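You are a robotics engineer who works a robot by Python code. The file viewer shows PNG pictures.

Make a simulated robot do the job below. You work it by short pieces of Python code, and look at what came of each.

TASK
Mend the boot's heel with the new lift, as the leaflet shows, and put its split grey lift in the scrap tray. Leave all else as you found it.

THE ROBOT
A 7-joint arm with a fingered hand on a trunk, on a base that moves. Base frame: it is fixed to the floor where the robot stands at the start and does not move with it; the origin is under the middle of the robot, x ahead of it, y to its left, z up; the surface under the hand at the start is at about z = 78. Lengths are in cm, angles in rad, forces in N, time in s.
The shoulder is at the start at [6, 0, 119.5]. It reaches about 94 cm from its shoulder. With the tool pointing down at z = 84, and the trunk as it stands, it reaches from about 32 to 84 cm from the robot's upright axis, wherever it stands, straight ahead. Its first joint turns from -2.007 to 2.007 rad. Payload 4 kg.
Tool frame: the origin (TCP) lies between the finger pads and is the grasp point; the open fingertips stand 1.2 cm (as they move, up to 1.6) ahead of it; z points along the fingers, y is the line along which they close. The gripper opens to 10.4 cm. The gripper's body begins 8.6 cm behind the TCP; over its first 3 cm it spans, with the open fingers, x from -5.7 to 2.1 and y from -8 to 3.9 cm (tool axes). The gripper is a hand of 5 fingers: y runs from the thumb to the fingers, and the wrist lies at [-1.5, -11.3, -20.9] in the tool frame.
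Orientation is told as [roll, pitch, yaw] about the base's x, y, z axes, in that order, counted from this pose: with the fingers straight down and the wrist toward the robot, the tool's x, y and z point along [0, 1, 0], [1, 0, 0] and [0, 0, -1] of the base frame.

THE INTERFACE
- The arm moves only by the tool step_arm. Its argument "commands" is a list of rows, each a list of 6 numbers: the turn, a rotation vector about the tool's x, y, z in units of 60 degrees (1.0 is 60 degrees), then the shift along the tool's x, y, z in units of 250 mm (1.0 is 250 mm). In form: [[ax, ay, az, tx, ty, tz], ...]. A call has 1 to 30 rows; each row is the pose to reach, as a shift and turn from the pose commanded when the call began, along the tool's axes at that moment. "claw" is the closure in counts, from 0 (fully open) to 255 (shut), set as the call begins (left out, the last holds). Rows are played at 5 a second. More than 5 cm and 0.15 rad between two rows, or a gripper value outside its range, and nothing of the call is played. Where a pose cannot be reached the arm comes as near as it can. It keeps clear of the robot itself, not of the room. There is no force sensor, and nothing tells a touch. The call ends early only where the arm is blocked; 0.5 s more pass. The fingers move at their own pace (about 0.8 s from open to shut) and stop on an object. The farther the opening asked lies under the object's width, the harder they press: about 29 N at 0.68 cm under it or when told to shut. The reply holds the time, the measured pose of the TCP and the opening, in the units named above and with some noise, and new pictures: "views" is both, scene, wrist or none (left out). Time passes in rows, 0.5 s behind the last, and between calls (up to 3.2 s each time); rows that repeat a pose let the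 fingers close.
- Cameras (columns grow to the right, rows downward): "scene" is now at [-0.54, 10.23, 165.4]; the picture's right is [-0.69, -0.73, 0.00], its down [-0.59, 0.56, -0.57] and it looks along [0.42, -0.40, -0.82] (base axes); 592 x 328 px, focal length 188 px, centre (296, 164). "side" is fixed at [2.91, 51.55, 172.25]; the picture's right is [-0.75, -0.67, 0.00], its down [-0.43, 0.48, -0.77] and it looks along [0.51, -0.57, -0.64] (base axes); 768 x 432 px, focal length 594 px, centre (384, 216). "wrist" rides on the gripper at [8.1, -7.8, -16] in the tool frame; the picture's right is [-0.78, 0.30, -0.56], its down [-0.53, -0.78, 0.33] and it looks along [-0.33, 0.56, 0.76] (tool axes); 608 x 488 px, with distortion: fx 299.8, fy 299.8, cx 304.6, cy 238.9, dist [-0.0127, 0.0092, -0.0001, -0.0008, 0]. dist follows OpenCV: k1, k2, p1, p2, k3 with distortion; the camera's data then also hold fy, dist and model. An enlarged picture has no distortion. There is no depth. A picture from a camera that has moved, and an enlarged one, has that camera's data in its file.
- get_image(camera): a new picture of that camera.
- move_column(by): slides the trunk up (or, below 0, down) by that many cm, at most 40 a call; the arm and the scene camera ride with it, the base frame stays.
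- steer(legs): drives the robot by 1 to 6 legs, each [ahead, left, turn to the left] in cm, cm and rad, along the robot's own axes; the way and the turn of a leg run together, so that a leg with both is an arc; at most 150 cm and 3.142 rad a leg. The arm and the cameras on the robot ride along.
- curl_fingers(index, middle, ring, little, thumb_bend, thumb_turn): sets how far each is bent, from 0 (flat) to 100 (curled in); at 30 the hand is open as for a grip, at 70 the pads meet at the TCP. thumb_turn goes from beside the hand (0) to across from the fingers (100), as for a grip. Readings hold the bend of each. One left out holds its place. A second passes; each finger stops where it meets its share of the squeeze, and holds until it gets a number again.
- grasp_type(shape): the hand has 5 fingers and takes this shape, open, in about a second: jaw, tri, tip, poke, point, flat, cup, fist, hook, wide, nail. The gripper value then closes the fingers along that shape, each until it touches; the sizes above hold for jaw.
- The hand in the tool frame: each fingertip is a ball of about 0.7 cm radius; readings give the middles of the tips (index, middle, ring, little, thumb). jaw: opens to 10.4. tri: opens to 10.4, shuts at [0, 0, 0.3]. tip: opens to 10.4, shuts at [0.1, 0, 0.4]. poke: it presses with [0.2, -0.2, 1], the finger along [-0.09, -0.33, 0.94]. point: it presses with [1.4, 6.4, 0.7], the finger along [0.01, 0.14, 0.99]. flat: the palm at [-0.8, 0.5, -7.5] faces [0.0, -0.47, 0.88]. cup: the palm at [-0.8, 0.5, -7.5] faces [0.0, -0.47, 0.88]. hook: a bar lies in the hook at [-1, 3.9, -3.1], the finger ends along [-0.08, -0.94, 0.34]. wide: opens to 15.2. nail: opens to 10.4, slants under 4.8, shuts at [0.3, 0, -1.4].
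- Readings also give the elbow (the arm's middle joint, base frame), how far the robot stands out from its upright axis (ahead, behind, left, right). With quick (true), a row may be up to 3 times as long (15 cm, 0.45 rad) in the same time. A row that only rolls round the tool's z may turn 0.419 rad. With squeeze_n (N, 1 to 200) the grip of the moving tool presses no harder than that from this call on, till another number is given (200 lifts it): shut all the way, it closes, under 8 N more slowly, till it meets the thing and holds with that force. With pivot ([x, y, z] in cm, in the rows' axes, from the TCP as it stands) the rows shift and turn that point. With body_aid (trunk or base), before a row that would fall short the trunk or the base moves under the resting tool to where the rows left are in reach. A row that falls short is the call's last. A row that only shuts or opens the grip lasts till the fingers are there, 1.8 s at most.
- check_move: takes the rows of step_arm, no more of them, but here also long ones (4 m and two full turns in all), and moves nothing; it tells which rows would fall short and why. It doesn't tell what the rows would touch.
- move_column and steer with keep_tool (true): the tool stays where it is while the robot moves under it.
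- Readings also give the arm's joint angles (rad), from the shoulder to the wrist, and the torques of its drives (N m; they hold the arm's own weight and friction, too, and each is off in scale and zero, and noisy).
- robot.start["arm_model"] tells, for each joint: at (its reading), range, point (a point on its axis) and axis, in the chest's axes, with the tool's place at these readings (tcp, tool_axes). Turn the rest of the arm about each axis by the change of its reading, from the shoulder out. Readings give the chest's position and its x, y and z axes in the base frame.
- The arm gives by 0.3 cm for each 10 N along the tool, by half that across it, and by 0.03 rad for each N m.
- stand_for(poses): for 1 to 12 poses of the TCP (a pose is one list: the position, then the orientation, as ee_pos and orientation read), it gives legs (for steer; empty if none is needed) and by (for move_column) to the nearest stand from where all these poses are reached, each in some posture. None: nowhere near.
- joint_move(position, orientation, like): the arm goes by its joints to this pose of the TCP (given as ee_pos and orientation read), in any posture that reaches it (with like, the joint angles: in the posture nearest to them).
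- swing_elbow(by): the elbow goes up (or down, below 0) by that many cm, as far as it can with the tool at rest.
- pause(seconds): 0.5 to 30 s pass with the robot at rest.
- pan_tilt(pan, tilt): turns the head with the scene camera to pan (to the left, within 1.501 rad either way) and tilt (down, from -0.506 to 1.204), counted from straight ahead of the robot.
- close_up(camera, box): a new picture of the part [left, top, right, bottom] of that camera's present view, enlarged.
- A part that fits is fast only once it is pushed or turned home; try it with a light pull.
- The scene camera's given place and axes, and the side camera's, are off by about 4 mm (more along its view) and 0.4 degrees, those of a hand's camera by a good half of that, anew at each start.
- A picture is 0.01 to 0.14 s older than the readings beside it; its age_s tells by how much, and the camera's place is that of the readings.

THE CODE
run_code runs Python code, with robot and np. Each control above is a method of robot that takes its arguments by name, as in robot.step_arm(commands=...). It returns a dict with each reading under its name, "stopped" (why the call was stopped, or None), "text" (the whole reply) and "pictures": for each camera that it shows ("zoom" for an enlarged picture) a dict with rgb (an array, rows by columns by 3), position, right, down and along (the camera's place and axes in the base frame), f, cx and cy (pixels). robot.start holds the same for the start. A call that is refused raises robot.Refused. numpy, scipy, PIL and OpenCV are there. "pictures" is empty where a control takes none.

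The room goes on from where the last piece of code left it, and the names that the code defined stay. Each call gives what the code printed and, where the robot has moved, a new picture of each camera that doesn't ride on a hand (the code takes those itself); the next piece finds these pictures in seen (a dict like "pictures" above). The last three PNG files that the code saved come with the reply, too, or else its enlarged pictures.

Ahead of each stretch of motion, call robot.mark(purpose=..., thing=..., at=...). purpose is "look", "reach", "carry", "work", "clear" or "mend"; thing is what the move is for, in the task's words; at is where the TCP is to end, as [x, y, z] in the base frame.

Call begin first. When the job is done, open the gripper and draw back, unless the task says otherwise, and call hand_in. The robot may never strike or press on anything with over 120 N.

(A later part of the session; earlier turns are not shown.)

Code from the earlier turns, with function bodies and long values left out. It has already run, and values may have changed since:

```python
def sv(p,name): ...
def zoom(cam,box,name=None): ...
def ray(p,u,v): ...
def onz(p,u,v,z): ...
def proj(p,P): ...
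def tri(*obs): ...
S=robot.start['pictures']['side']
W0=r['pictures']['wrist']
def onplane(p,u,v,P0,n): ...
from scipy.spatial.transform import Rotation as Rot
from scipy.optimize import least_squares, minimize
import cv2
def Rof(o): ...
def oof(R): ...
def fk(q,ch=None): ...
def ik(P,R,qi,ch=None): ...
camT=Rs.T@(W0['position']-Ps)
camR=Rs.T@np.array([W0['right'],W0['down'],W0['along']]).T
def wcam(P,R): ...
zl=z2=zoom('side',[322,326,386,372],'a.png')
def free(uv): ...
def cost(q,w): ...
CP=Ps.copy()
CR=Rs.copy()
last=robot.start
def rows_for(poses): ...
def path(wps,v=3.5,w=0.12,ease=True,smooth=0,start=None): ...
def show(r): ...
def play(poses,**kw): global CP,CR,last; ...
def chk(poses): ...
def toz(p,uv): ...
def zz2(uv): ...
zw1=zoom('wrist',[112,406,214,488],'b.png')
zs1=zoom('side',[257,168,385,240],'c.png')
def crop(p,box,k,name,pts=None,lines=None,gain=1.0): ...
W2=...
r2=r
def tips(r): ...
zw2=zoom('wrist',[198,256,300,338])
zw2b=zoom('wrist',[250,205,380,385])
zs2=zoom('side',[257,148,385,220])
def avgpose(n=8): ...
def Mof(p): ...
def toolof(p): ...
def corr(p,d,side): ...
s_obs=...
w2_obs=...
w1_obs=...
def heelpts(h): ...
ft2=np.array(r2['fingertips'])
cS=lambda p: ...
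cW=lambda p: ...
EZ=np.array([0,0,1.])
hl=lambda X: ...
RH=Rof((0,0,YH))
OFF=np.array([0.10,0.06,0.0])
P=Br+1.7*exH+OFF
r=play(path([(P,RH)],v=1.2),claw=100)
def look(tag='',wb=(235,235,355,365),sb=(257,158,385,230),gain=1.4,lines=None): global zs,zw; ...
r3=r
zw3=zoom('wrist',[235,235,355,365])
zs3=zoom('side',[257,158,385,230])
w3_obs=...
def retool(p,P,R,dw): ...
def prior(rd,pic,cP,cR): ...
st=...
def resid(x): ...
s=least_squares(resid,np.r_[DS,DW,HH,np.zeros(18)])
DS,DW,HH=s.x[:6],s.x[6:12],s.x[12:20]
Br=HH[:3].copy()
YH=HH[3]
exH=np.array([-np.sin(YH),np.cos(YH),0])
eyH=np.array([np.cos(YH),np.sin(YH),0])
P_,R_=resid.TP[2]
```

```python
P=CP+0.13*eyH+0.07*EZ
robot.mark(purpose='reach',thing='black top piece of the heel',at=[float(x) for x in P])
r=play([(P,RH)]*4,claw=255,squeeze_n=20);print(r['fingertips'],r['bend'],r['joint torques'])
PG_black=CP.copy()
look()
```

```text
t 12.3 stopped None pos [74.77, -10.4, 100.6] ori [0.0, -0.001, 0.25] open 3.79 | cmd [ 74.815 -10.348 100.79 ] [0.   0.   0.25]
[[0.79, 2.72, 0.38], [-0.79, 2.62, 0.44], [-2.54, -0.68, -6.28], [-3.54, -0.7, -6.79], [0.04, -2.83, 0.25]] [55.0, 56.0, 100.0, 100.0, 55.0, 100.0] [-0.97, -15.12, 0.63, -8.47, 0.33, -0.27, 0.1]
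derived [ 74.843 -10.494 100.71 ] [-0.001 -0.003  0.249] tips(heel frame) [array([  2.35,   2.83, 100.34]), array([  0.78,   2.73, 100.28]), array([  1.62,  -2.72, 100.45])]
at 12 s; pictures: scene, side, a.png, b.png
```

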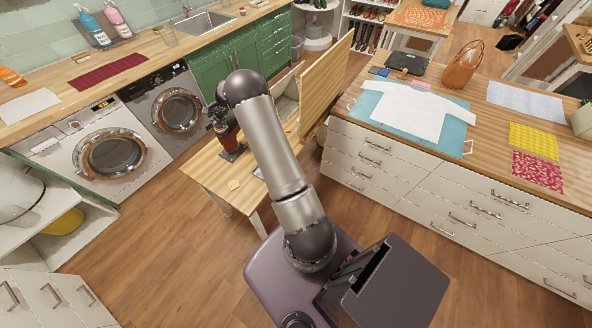

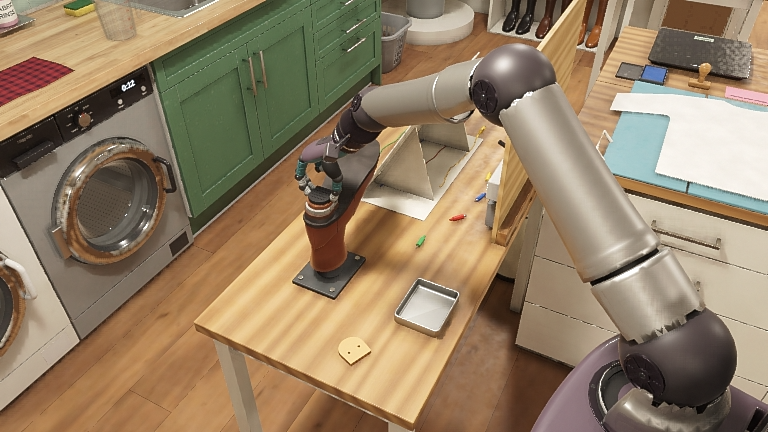

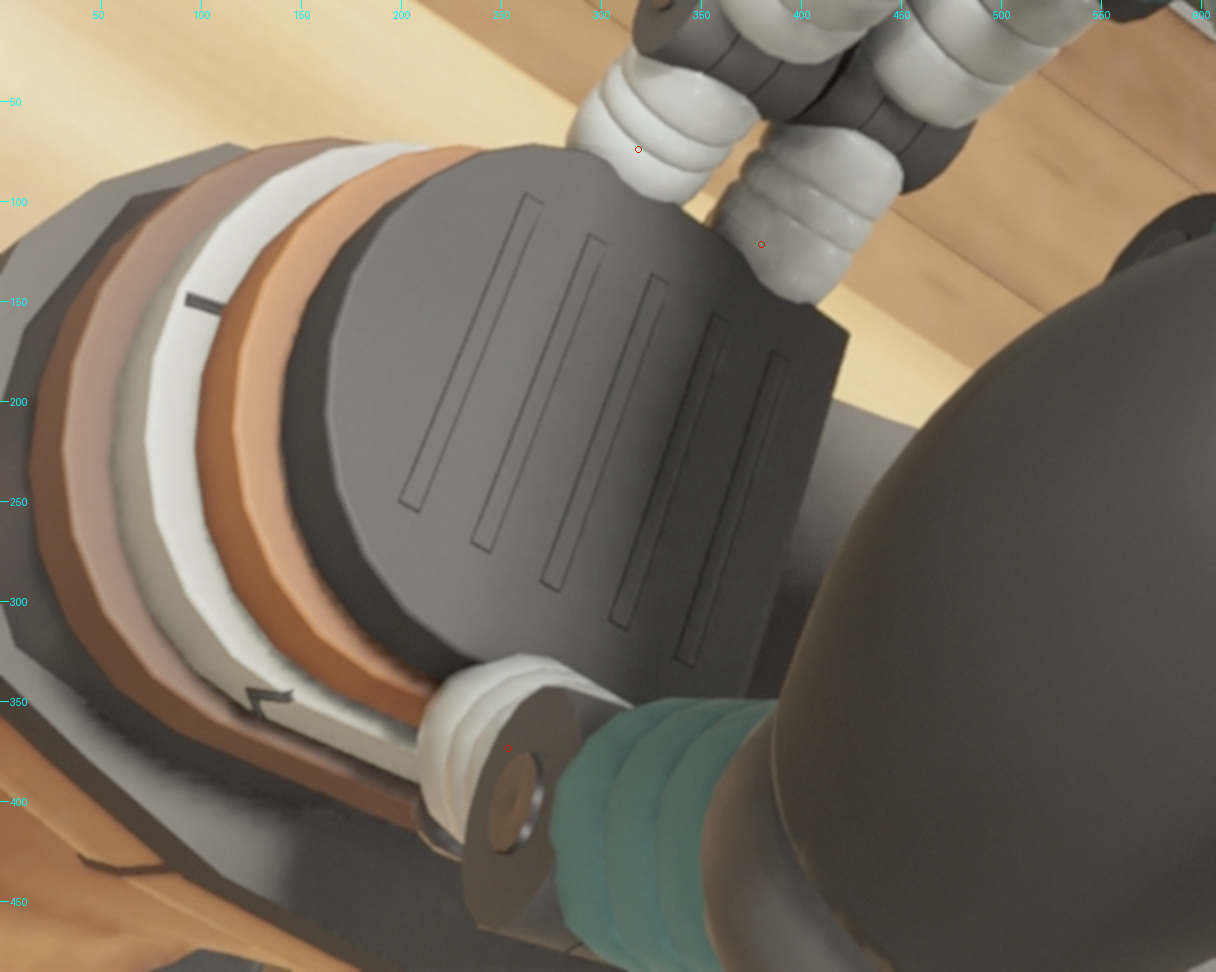

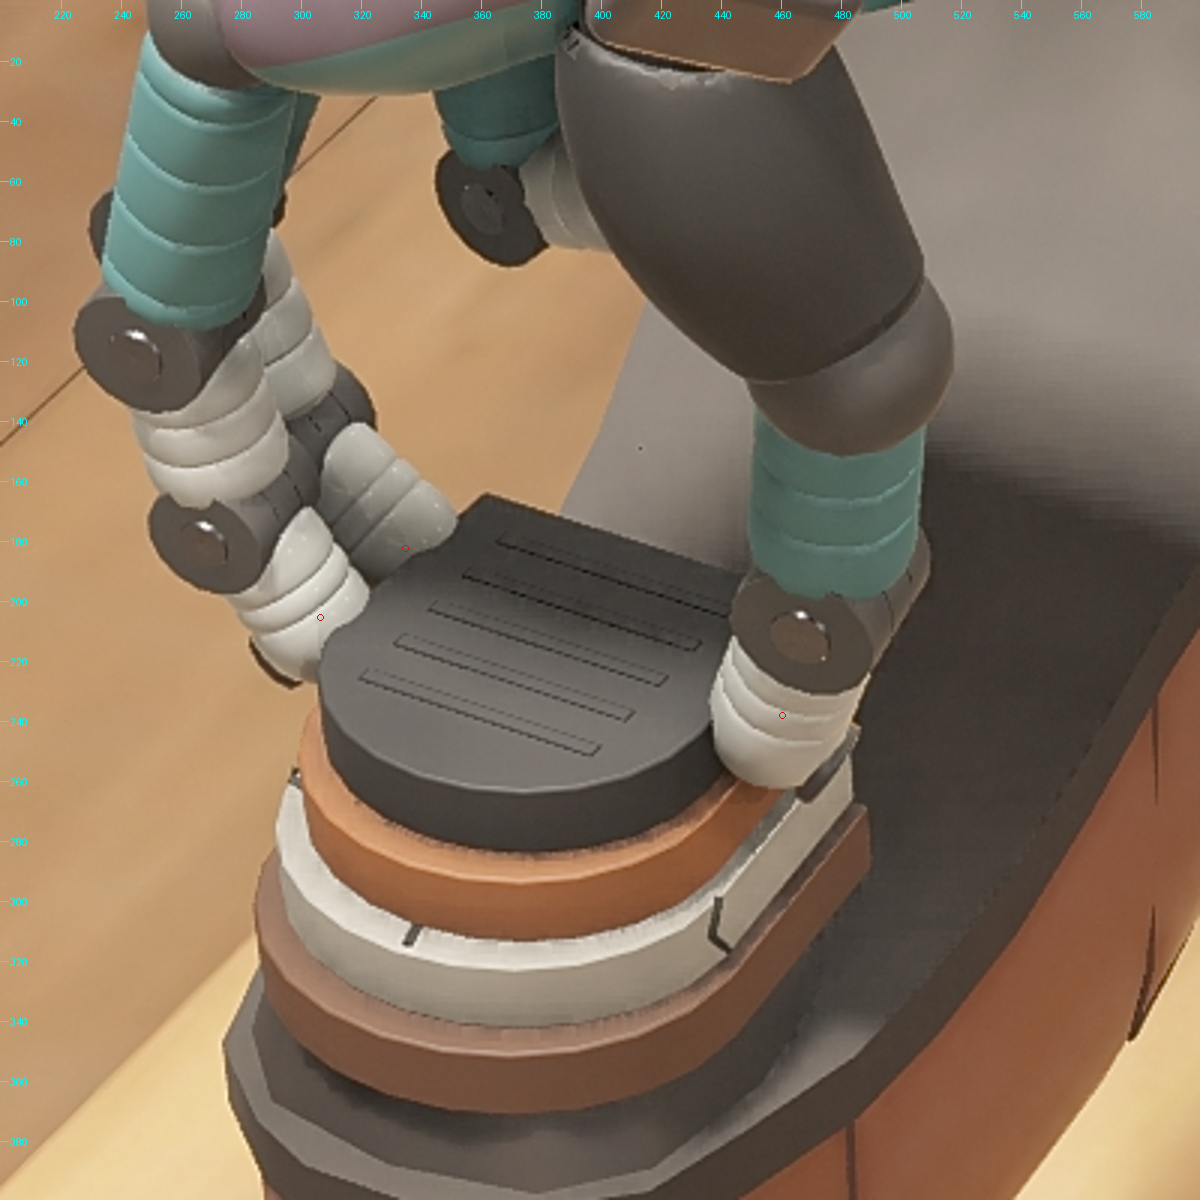

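```python
REF={'black':(zw,zs,CP.copy(),last)}
P=CP+2.2*EZ
robot.mark(purpose='work',thing='black top piece of the heel',at=[float(x) for x in P])
r=play([(CP+h*EZ,RH) for h in (0.15,0.35,0.6,0.9,1.3,1.75,2.2)]);print(r['fingertips'],r['joint torques'])
look()
```

```text
t 14.3 stopped None pos [74.85, -10.26, 103.07] ori [0.0, -0.003, 0.25] open 3.52 | cmd [ 74.815 -10.348 102.99 ] [0.   0.   0.25]
[[0.94, 2.54, 0.38], [-0.91, 2.48, 0.41], [-2.52, -0.49, -6.53], [-3.7, -0.61, -7.08], [0.04, -2.83, 0.25]] [0.07, -14.59, 0.96, -7.49, 0.15, -0.45, 0.06]
derived [ 74.827 -10.342 103.177] [-0.001 -0.003  0.25 ] tips(heel frame) [array([  2.66,   2.67, 102.8 ]), array([  0.81,   2.61, 102.77]), array([  1.77,  -2.7 , 102.92])]
at 14 s; pictures: scene, side, a.png, b.png
```

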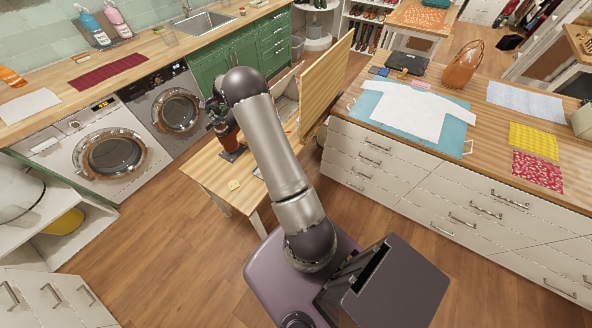

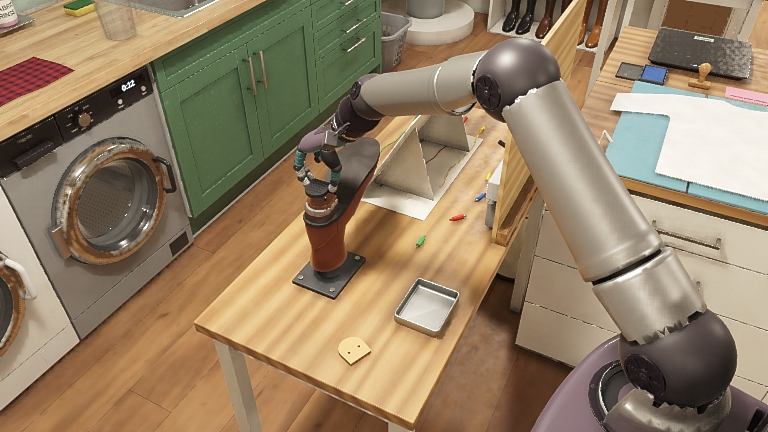

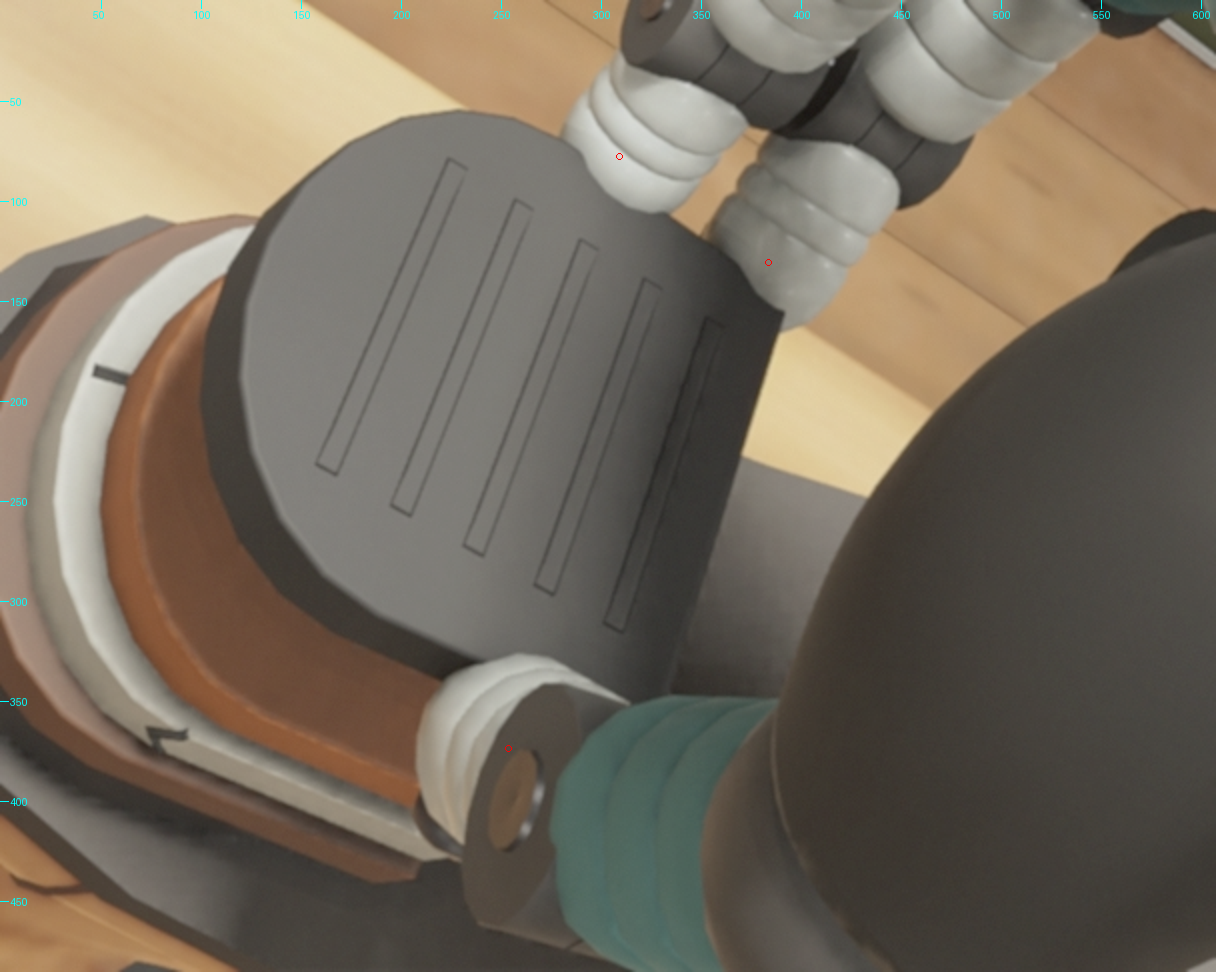

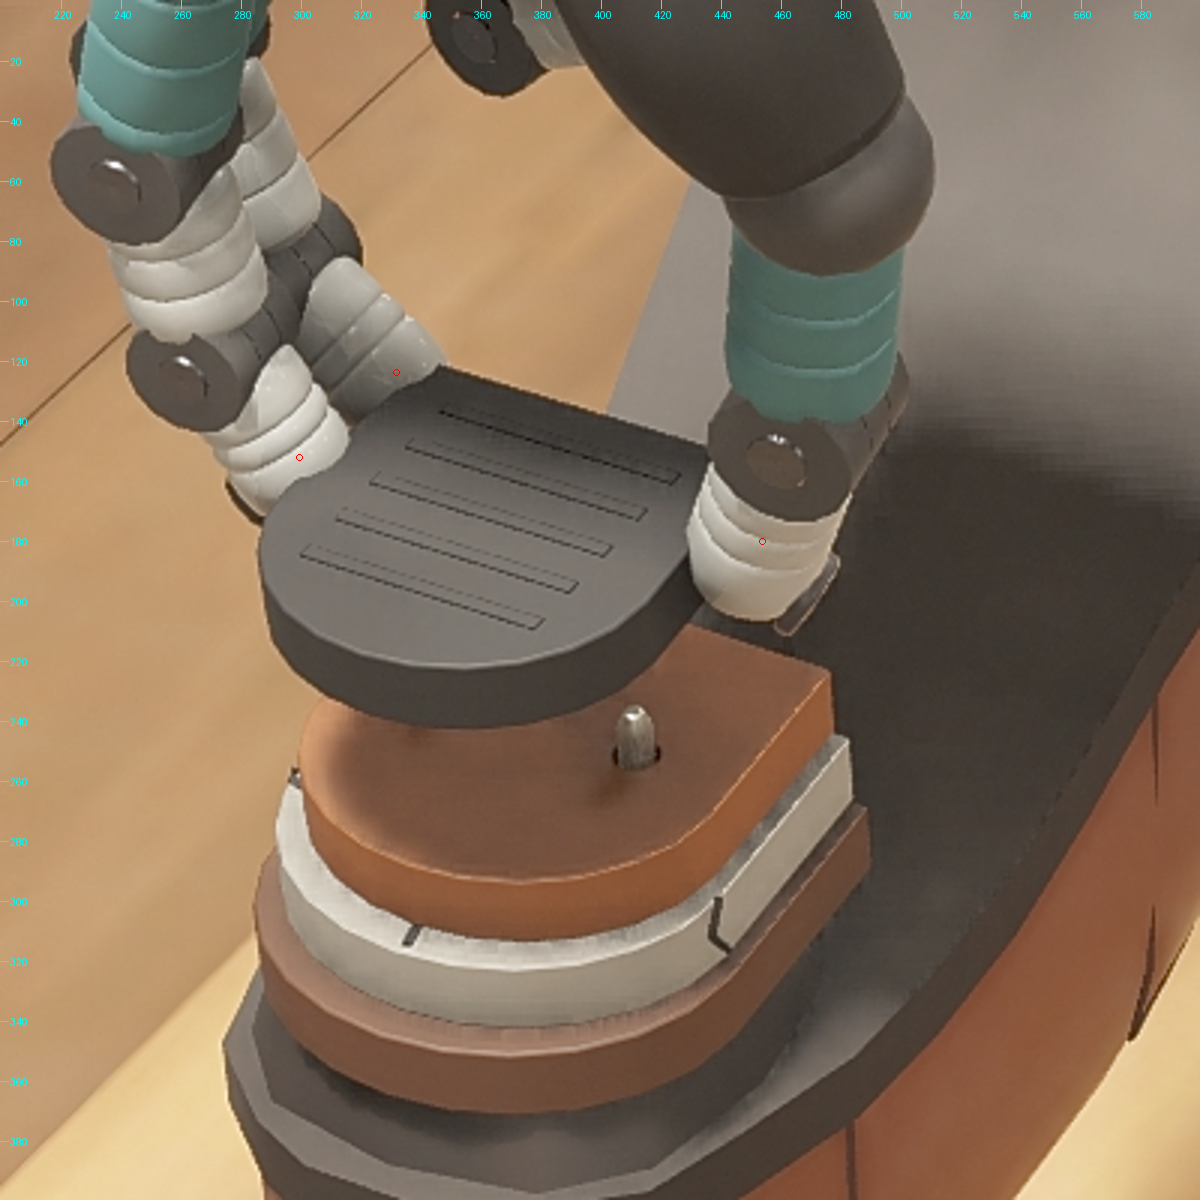

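```python
zw5,zs5=zw,zs
def heelR(y): return Rot.from_euler('z',y).as_matrix()@np.array([[0,1,0],[1,0,0],[0,0,1.]]).T  # cols: ex, ey, ez (left-handed on purpose)
loc=np.array([[(X-Br)@exH,(X-Br)@eyH,X[2]-Br[2]] for X in heelpts(HH)])
def place(x,L):
    A=Rot.from_rotvec(x[3:6]).as_matrix()@np.array([exH,eyH,EZ]).T
    return Br+x[0]*exH+x[1]*eyH+x[2]*EZ+L@A.T
w5=[(716,320),(614,628),(653,284),(544,590),(589,245),(473,551),(523,204),(401,511),(457,163),(327,469),(784,312)]
s5=[(443,408),(677,477),(408,443),(644,513),(373,479),(609,550),(338,515),(574,585),(304,550),(540,623),(439,364)]
def f(x):
    X=place(x,loc[:11]);e=[];cw=dict(zw5);cw['position']=cw['position']+x[6:9]
    for k in range(11): e+=list(proj(cw,X[k])-(np.array(w5[k])/2-.5))+list(proj(zs5,X[k])-(np.array(s5[k])/3-.5+[200,0]))
    return np.r_[e,x[6:9]/0.08*0.7]
s=least_squares(f,np.r_[0,0,2,np.zeros(6)]);print(s.x,s.cost)
z=cW(zoom('wrist',[235,235,355,365]))
print(cv2.phaseCorrelate(np.float32(z['rgb'][60:320,120:380].mean(2)),np.float32(zw5['rgb'][60:320,120:380].mean(2))))
trc=[onz(cS(zoom('side',[320,260,480,380])),*k,80.2) for k in [(448,64),(601,115),(527,259),(360,200)]];print(trc)
```

```text
[ 0.89  -0.049  2.415 -0.035  0.029 -0.012 -0.002  0.135 -0.108] 19.823035487985045
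((-0.015676712766349965, -0.0021724325906973263), 0.9919172687295043)
[array([ 57.824, -21.122,  80.2  ]), array([ 48.509, -23.891,  80.2  ]), array([ 45.163, -12.48 ,  80.2  ]), array([54.736, -9.544, 80.2  ])]
at 14 s; pictures: 067_zoom.png, 068_zoom.png, 069_zoom.png
```

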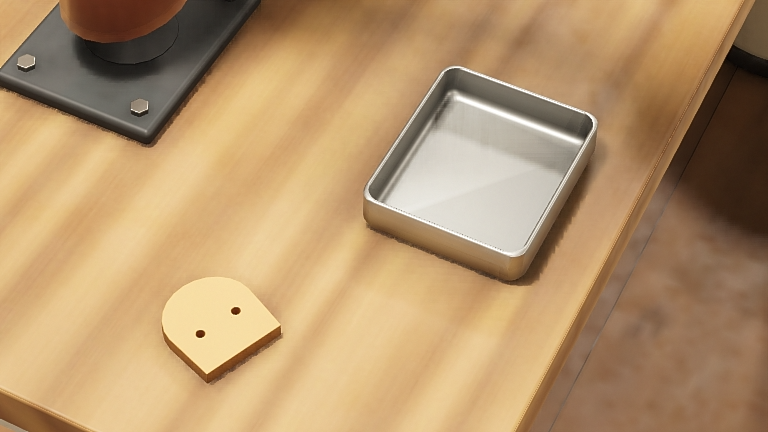

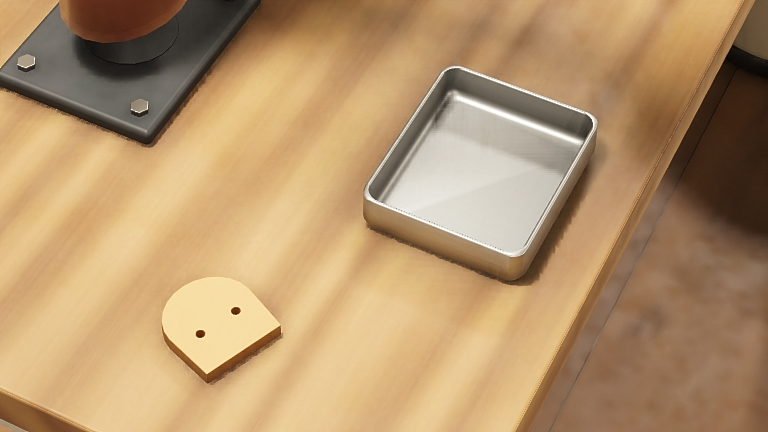

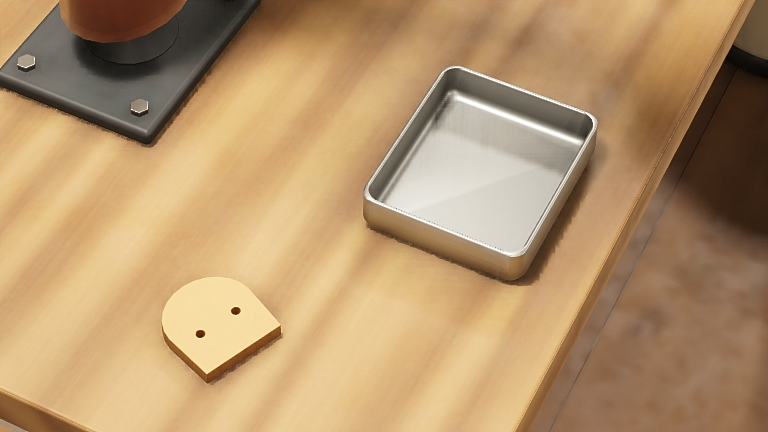

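```python
SPK=np.array([72.5,6.0,80.3])
ps=path([(np.array([73.2,-2.5,103.0]),RH),(np.array([72.5,5.0,96.]),RH),(SPK,RH)],v=4.2,smooth=1)
print(len(ps),[p.round(1) for p,_ in ps])
robot.mark(purpose='carry',thing='black top piece of the heel',at=[float(x) for x in SPK])
r=play(ps,squeeze_n=4);print(r['fingertips'],r['joint torques'])
def sbox(P,w=128):
    u,v=proj(cS(S),P);h=w*432/768;return [int(u-w/2),int(v-h/2),int(u-w/2)+w,int(v-h/2)+int(h)]
look(sb=sbox(CP))
```

```text
11 [array([ 74.5,  -8.7, 103. ]), array([ 73.9,  -6.1, 103. ]), array([ 73.4,  -3. , 102.4]), array([ 73. ,   0. , 100.6]), array([72.7,  2.6, 98.1]), array([72.6,  4.5, 95.2]), array([72.5,  5.3, 91.7]), array([72.5,  5.5, 88.1]), array([72.5,  5.7, 84.6]), array([72.5,  5.9, 82. ]), array([72.5,  6. , 80.3])]
t 17.9 stopped None pos [72.43, 6.02, 80.3] ori [0.0, -0.003, 0.25] open 4.01 | cmd [72.5  6.  80.3] [0.   0.   0.25]
[[0.83, 2.71, 0.39], [-0.89, 2.53, 0.4], [-2.54, -0.55, -6.28], [-3.71, -0.73, -6.78], [0.05, -3.05, 0.3]] [0.14, -15.53, 1.79, -5.63, -0.12, -0.44, -0.04]
derived [72.206  6.107 80.372] [-0.003 -0.002  0.249] tips(heel frame) [array([19.13,  4.4 , 79.99]), array([17.41,  4.21, 79.98]), array([18.36, -1.36, 80.06])]
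at 18 s; pictures: scene, side, a.png, b.png
```

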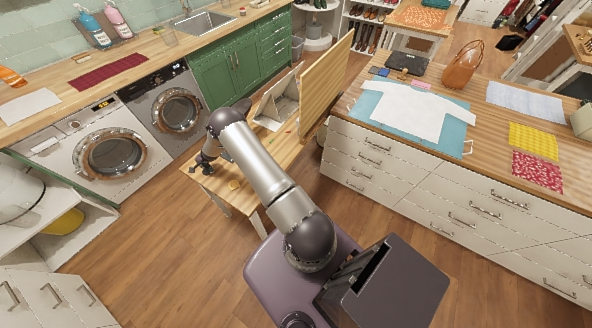

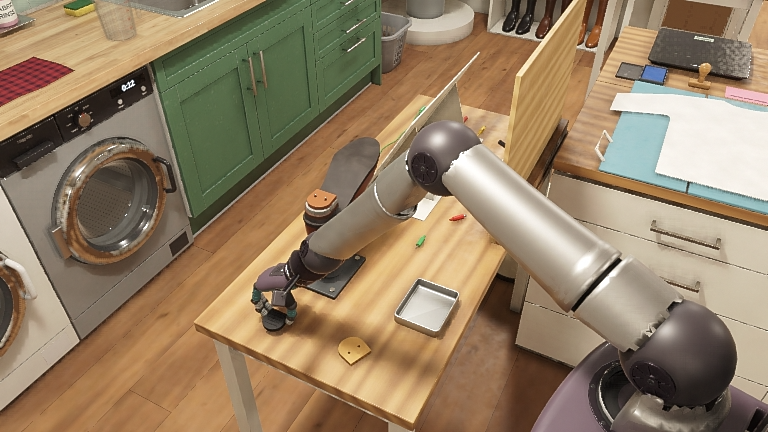

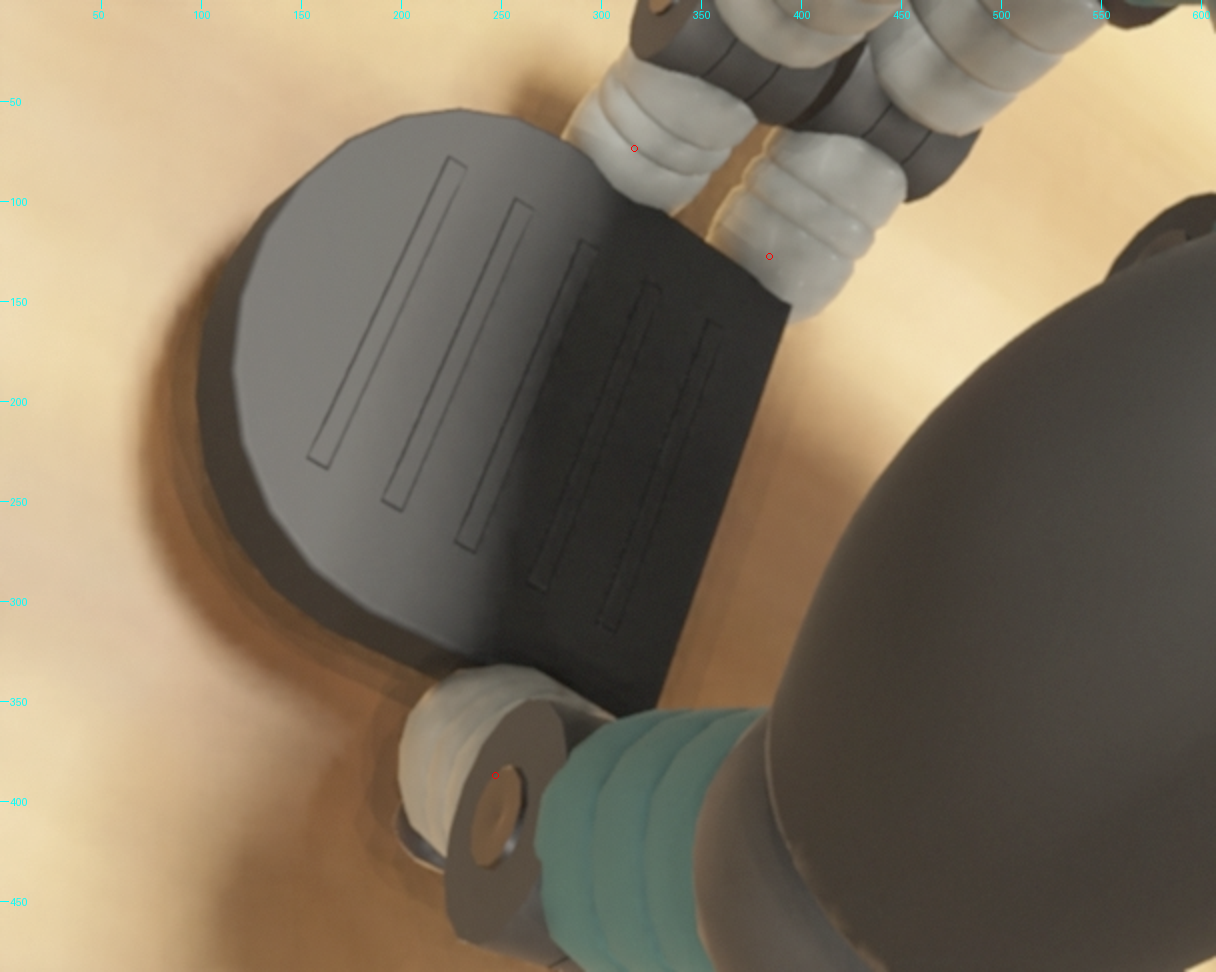

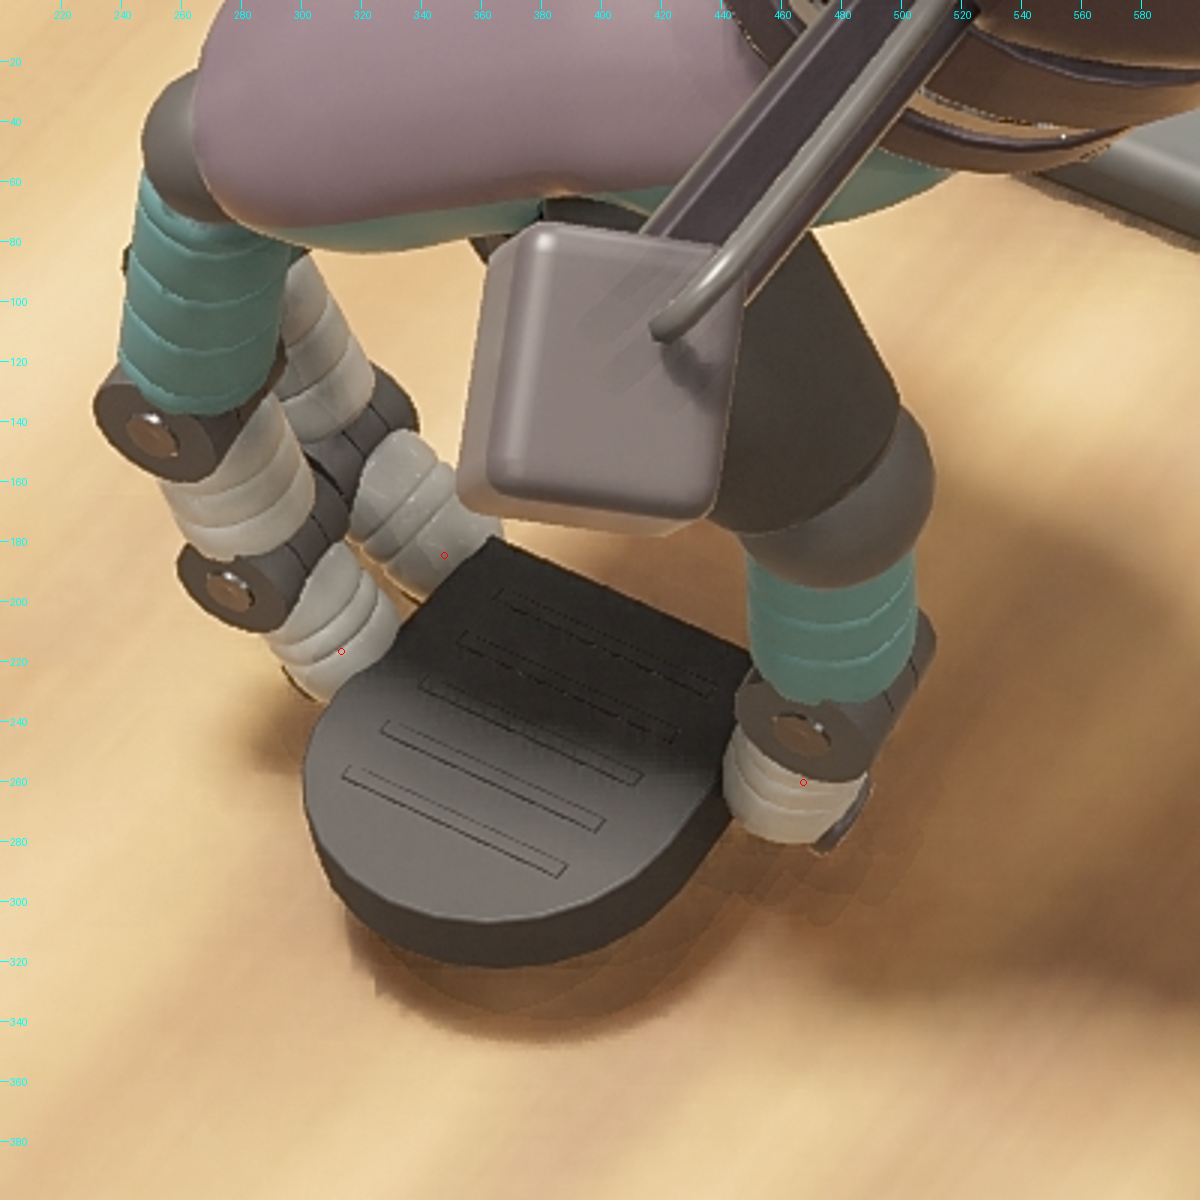

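```python
W6=robot.get_image(camera='wrist')['pictures']['wrist'];sv(W6,'c.png')
u,v=proj(cW(W6),[85,18,78]);print(u,v)
zc6=zoom('wrist',[int(max(0,u-51)),int(v-41),int(max(0,u-51))+102,int(v-41)+82]);crop(cW(zc6),(0,0,608,488),1,'a.png',pts=[[85,18,78]])
zc6s=zoom('side',sbox([85,18,78]));crop(cS(zc6s),(284,116,484,316),4,'b.png',pts=[[85,18,78]])
zhr=zoom('side',[257,168,385,240])
```

```text
263.8223449539107 105.33218105973774
at 18 s; pictures: c.png, a.png, b.png
```

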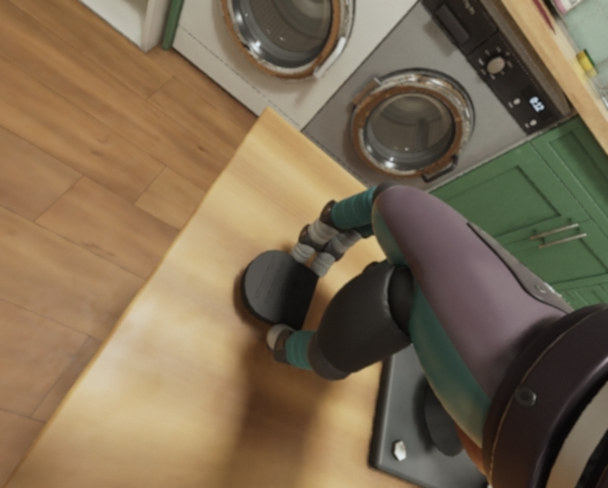

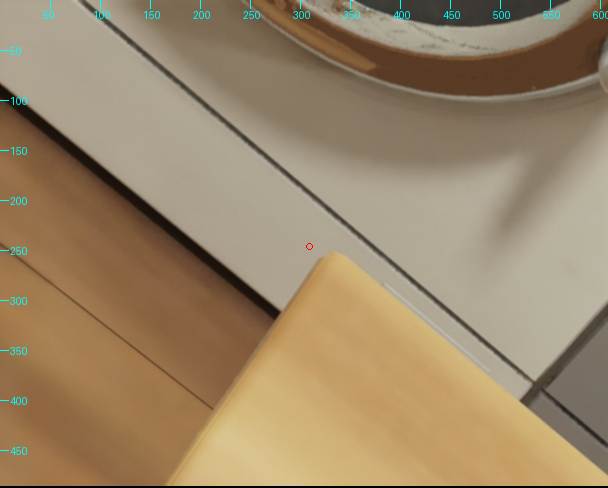

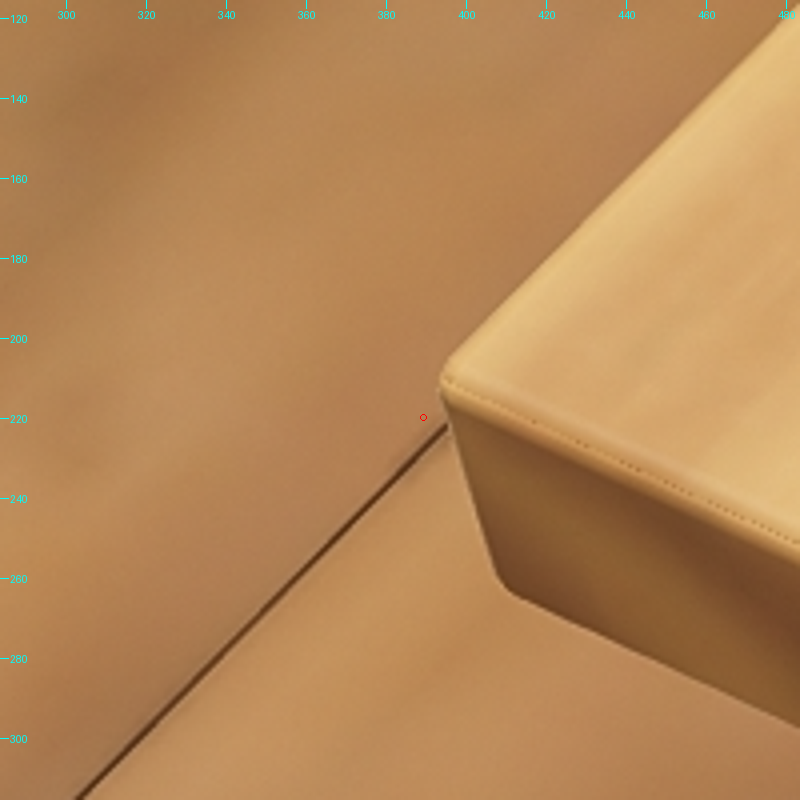

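```python
print(tri((cW(zc6),332,257),(cS(zc6s),398,207)))
print(tri((cW(zc6),332,257),(cW(W2),90.5,136)))
print(tri((cW(W0),54,25.5),(cS(zc6s),398,207)))
print(tri((cW(W0),14,225),(cS(zl),546,228)),tri((cW(W0),20,208),(cS(zl),429,191)))
crop(W0,(0,160,80,240),8,'a.png')
crop(cS(zhr),(270,90,510,330),4,'b.png')
```

```text
(array([84.992, 17.595, 78.251]), [0.04666024900842187, 0.046660249008423235])
(array([85.14 , 17.672, 78.09 ]), [0.02063392310280444, 0.020633923102786195])
(array([84.832, 17.647, 78.45 ]), [0.03322970762779576, 0.0332297076277758])
(array([52.679, -0.731, 79.242]), [0.006120731138370662, 0.006120731138356557]) (array([54.969,  0.258, 79.366]), [0.08221835383418132, 0.08221835383420179])
at 18 s; pictures: a.png, b.png
```

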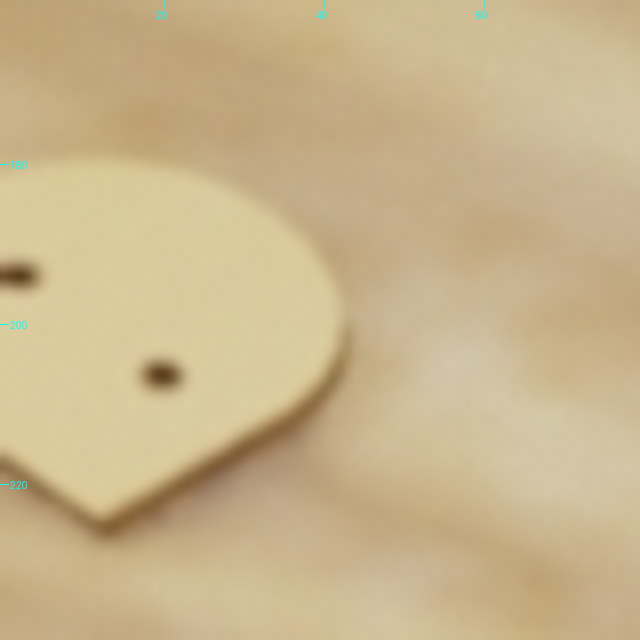

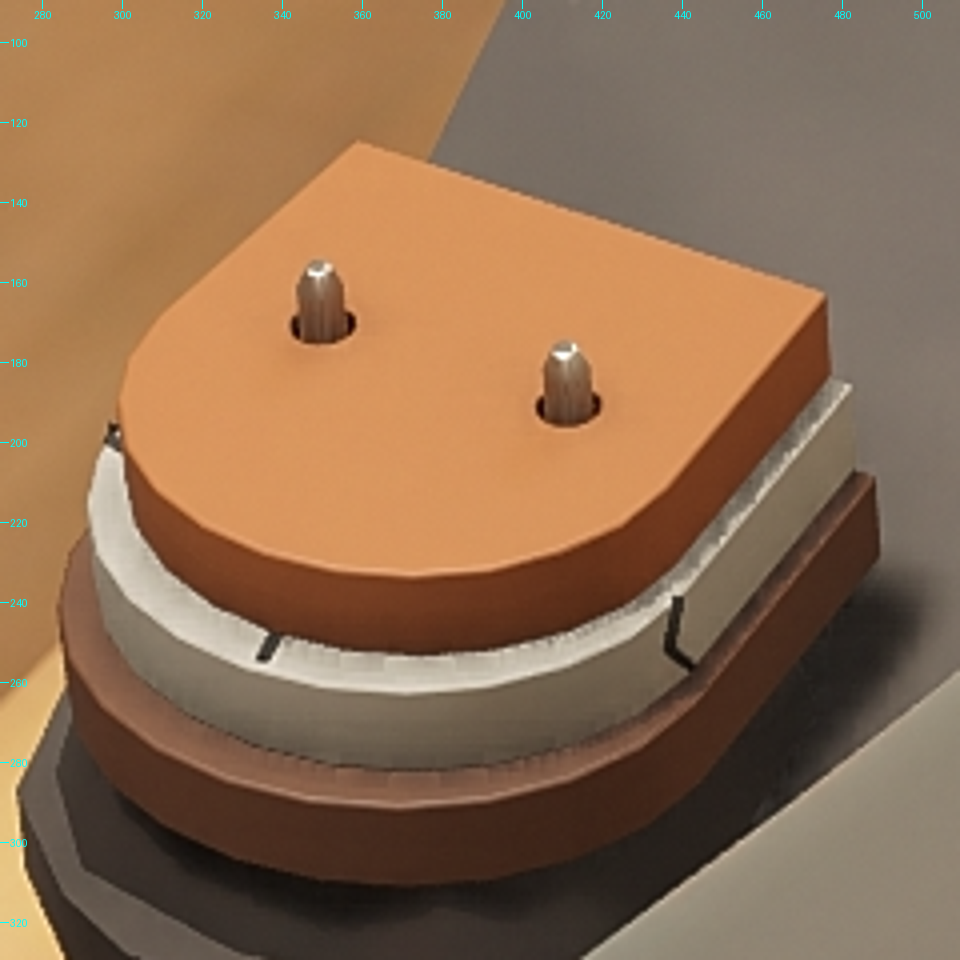

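```python
P=np.array([SPK[0],SPK[1],79.4])
robot.mark(purpose='carry',thing='black top piece of the heel',at=[float(x) for x in P])
r=play([(CP-0.45*EZ,RH),(CP-0.75*EZ,RH),(P,RH)])
robot.mark(purpose='clear',thing='black top piece of the heel',at=[float(x) for x in P])
r=play([(P,RH)]*2,claw=95)
zk_w=cW(zoom('wrist',[235,235,355,365]));zk_s=cS(zoom('side',sbox(CP)));PK_set=CP.copy()
crop(zk_w,(0,0,608,486),1,'c.png',gain=1.4)
PG_rust=PG_black+0.5*exH-0.88*EZ
ps=path([(P+[0,0,14],RH),(np.array([72.9,2.0,102.5]),RH),(np.array([74.2,-7.0,104.2]),RH),(PG_rust+3.0*EZ,RH)],v=3.8,smooth=1)
ps+=[(PG_rust+h*EZ,RH) for h in (1.8,0.8,0.25,0)]
print([p.round(1) for p,_ in ps])
robot.mark(purpose='reach',thing='rust lift of the heel',at=[float(x) for x in PG_rust])
r=play(ps);look(sb=(257,163,385,235))
```

```text
t 18.9 stopped None pos [72.51, 6.02, 79.42] ori [0.0, -0.001, 0.25] open 3.9 | cmd [72.5  6.  79.4] [0.   0.   0.25]
t 20.7 stopped None pos [72.51, 6.02, 79.42] ori [0.0, -0.003, 0.25] open 6.34 | cmd [72.5  6.  79.4] [0.   0.   0.25]
[array([72.5,  6. , 81. ]), array([72.5,  6. , 83.5]), array([72.5,  6. , 86.9]), array([72.5,  5.9, 90.4]), array([72.6,  5.5, 93.9]), array([72.7,  4.3, 97.2]), array([ 72.8,   2.7, 100.2]), array([ 73.1,   0.4, 102.4]), array([ 73.6,  -2.8, 103.4]), array([ 74.1,  -6. , 103.7]), array([ 74.4,  -8.4, 103.5]), array([ 74.7,  -9.9, 102.9]), array([ 74.7,  -9.9, 101.7]), array([ 74.7,  -9.9, 100.7]), array([ 74.7,  -9.9, 100.2]), array([74.7, -9.9, 99.9])]
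t 24.3 stopped None pos [74.61, -9.84, 100.05] ori [0.0, -0.003, 0.25] open 6.34 | cmd [74.69  -9.864 99.91 ] [0.   0.   0.25]
derived [ 74.641  -9.856 100.189] [-0.001 -0.002  0.249] tips(heel frame) [array([ 3.14,  3.97, 99.81]), array([ 1.25,  4.01, 99.84]), array([ 2.26, -4.05, 99.88])]
at 24 s; pictures: scene, side, c.png, a.png, b.png
```

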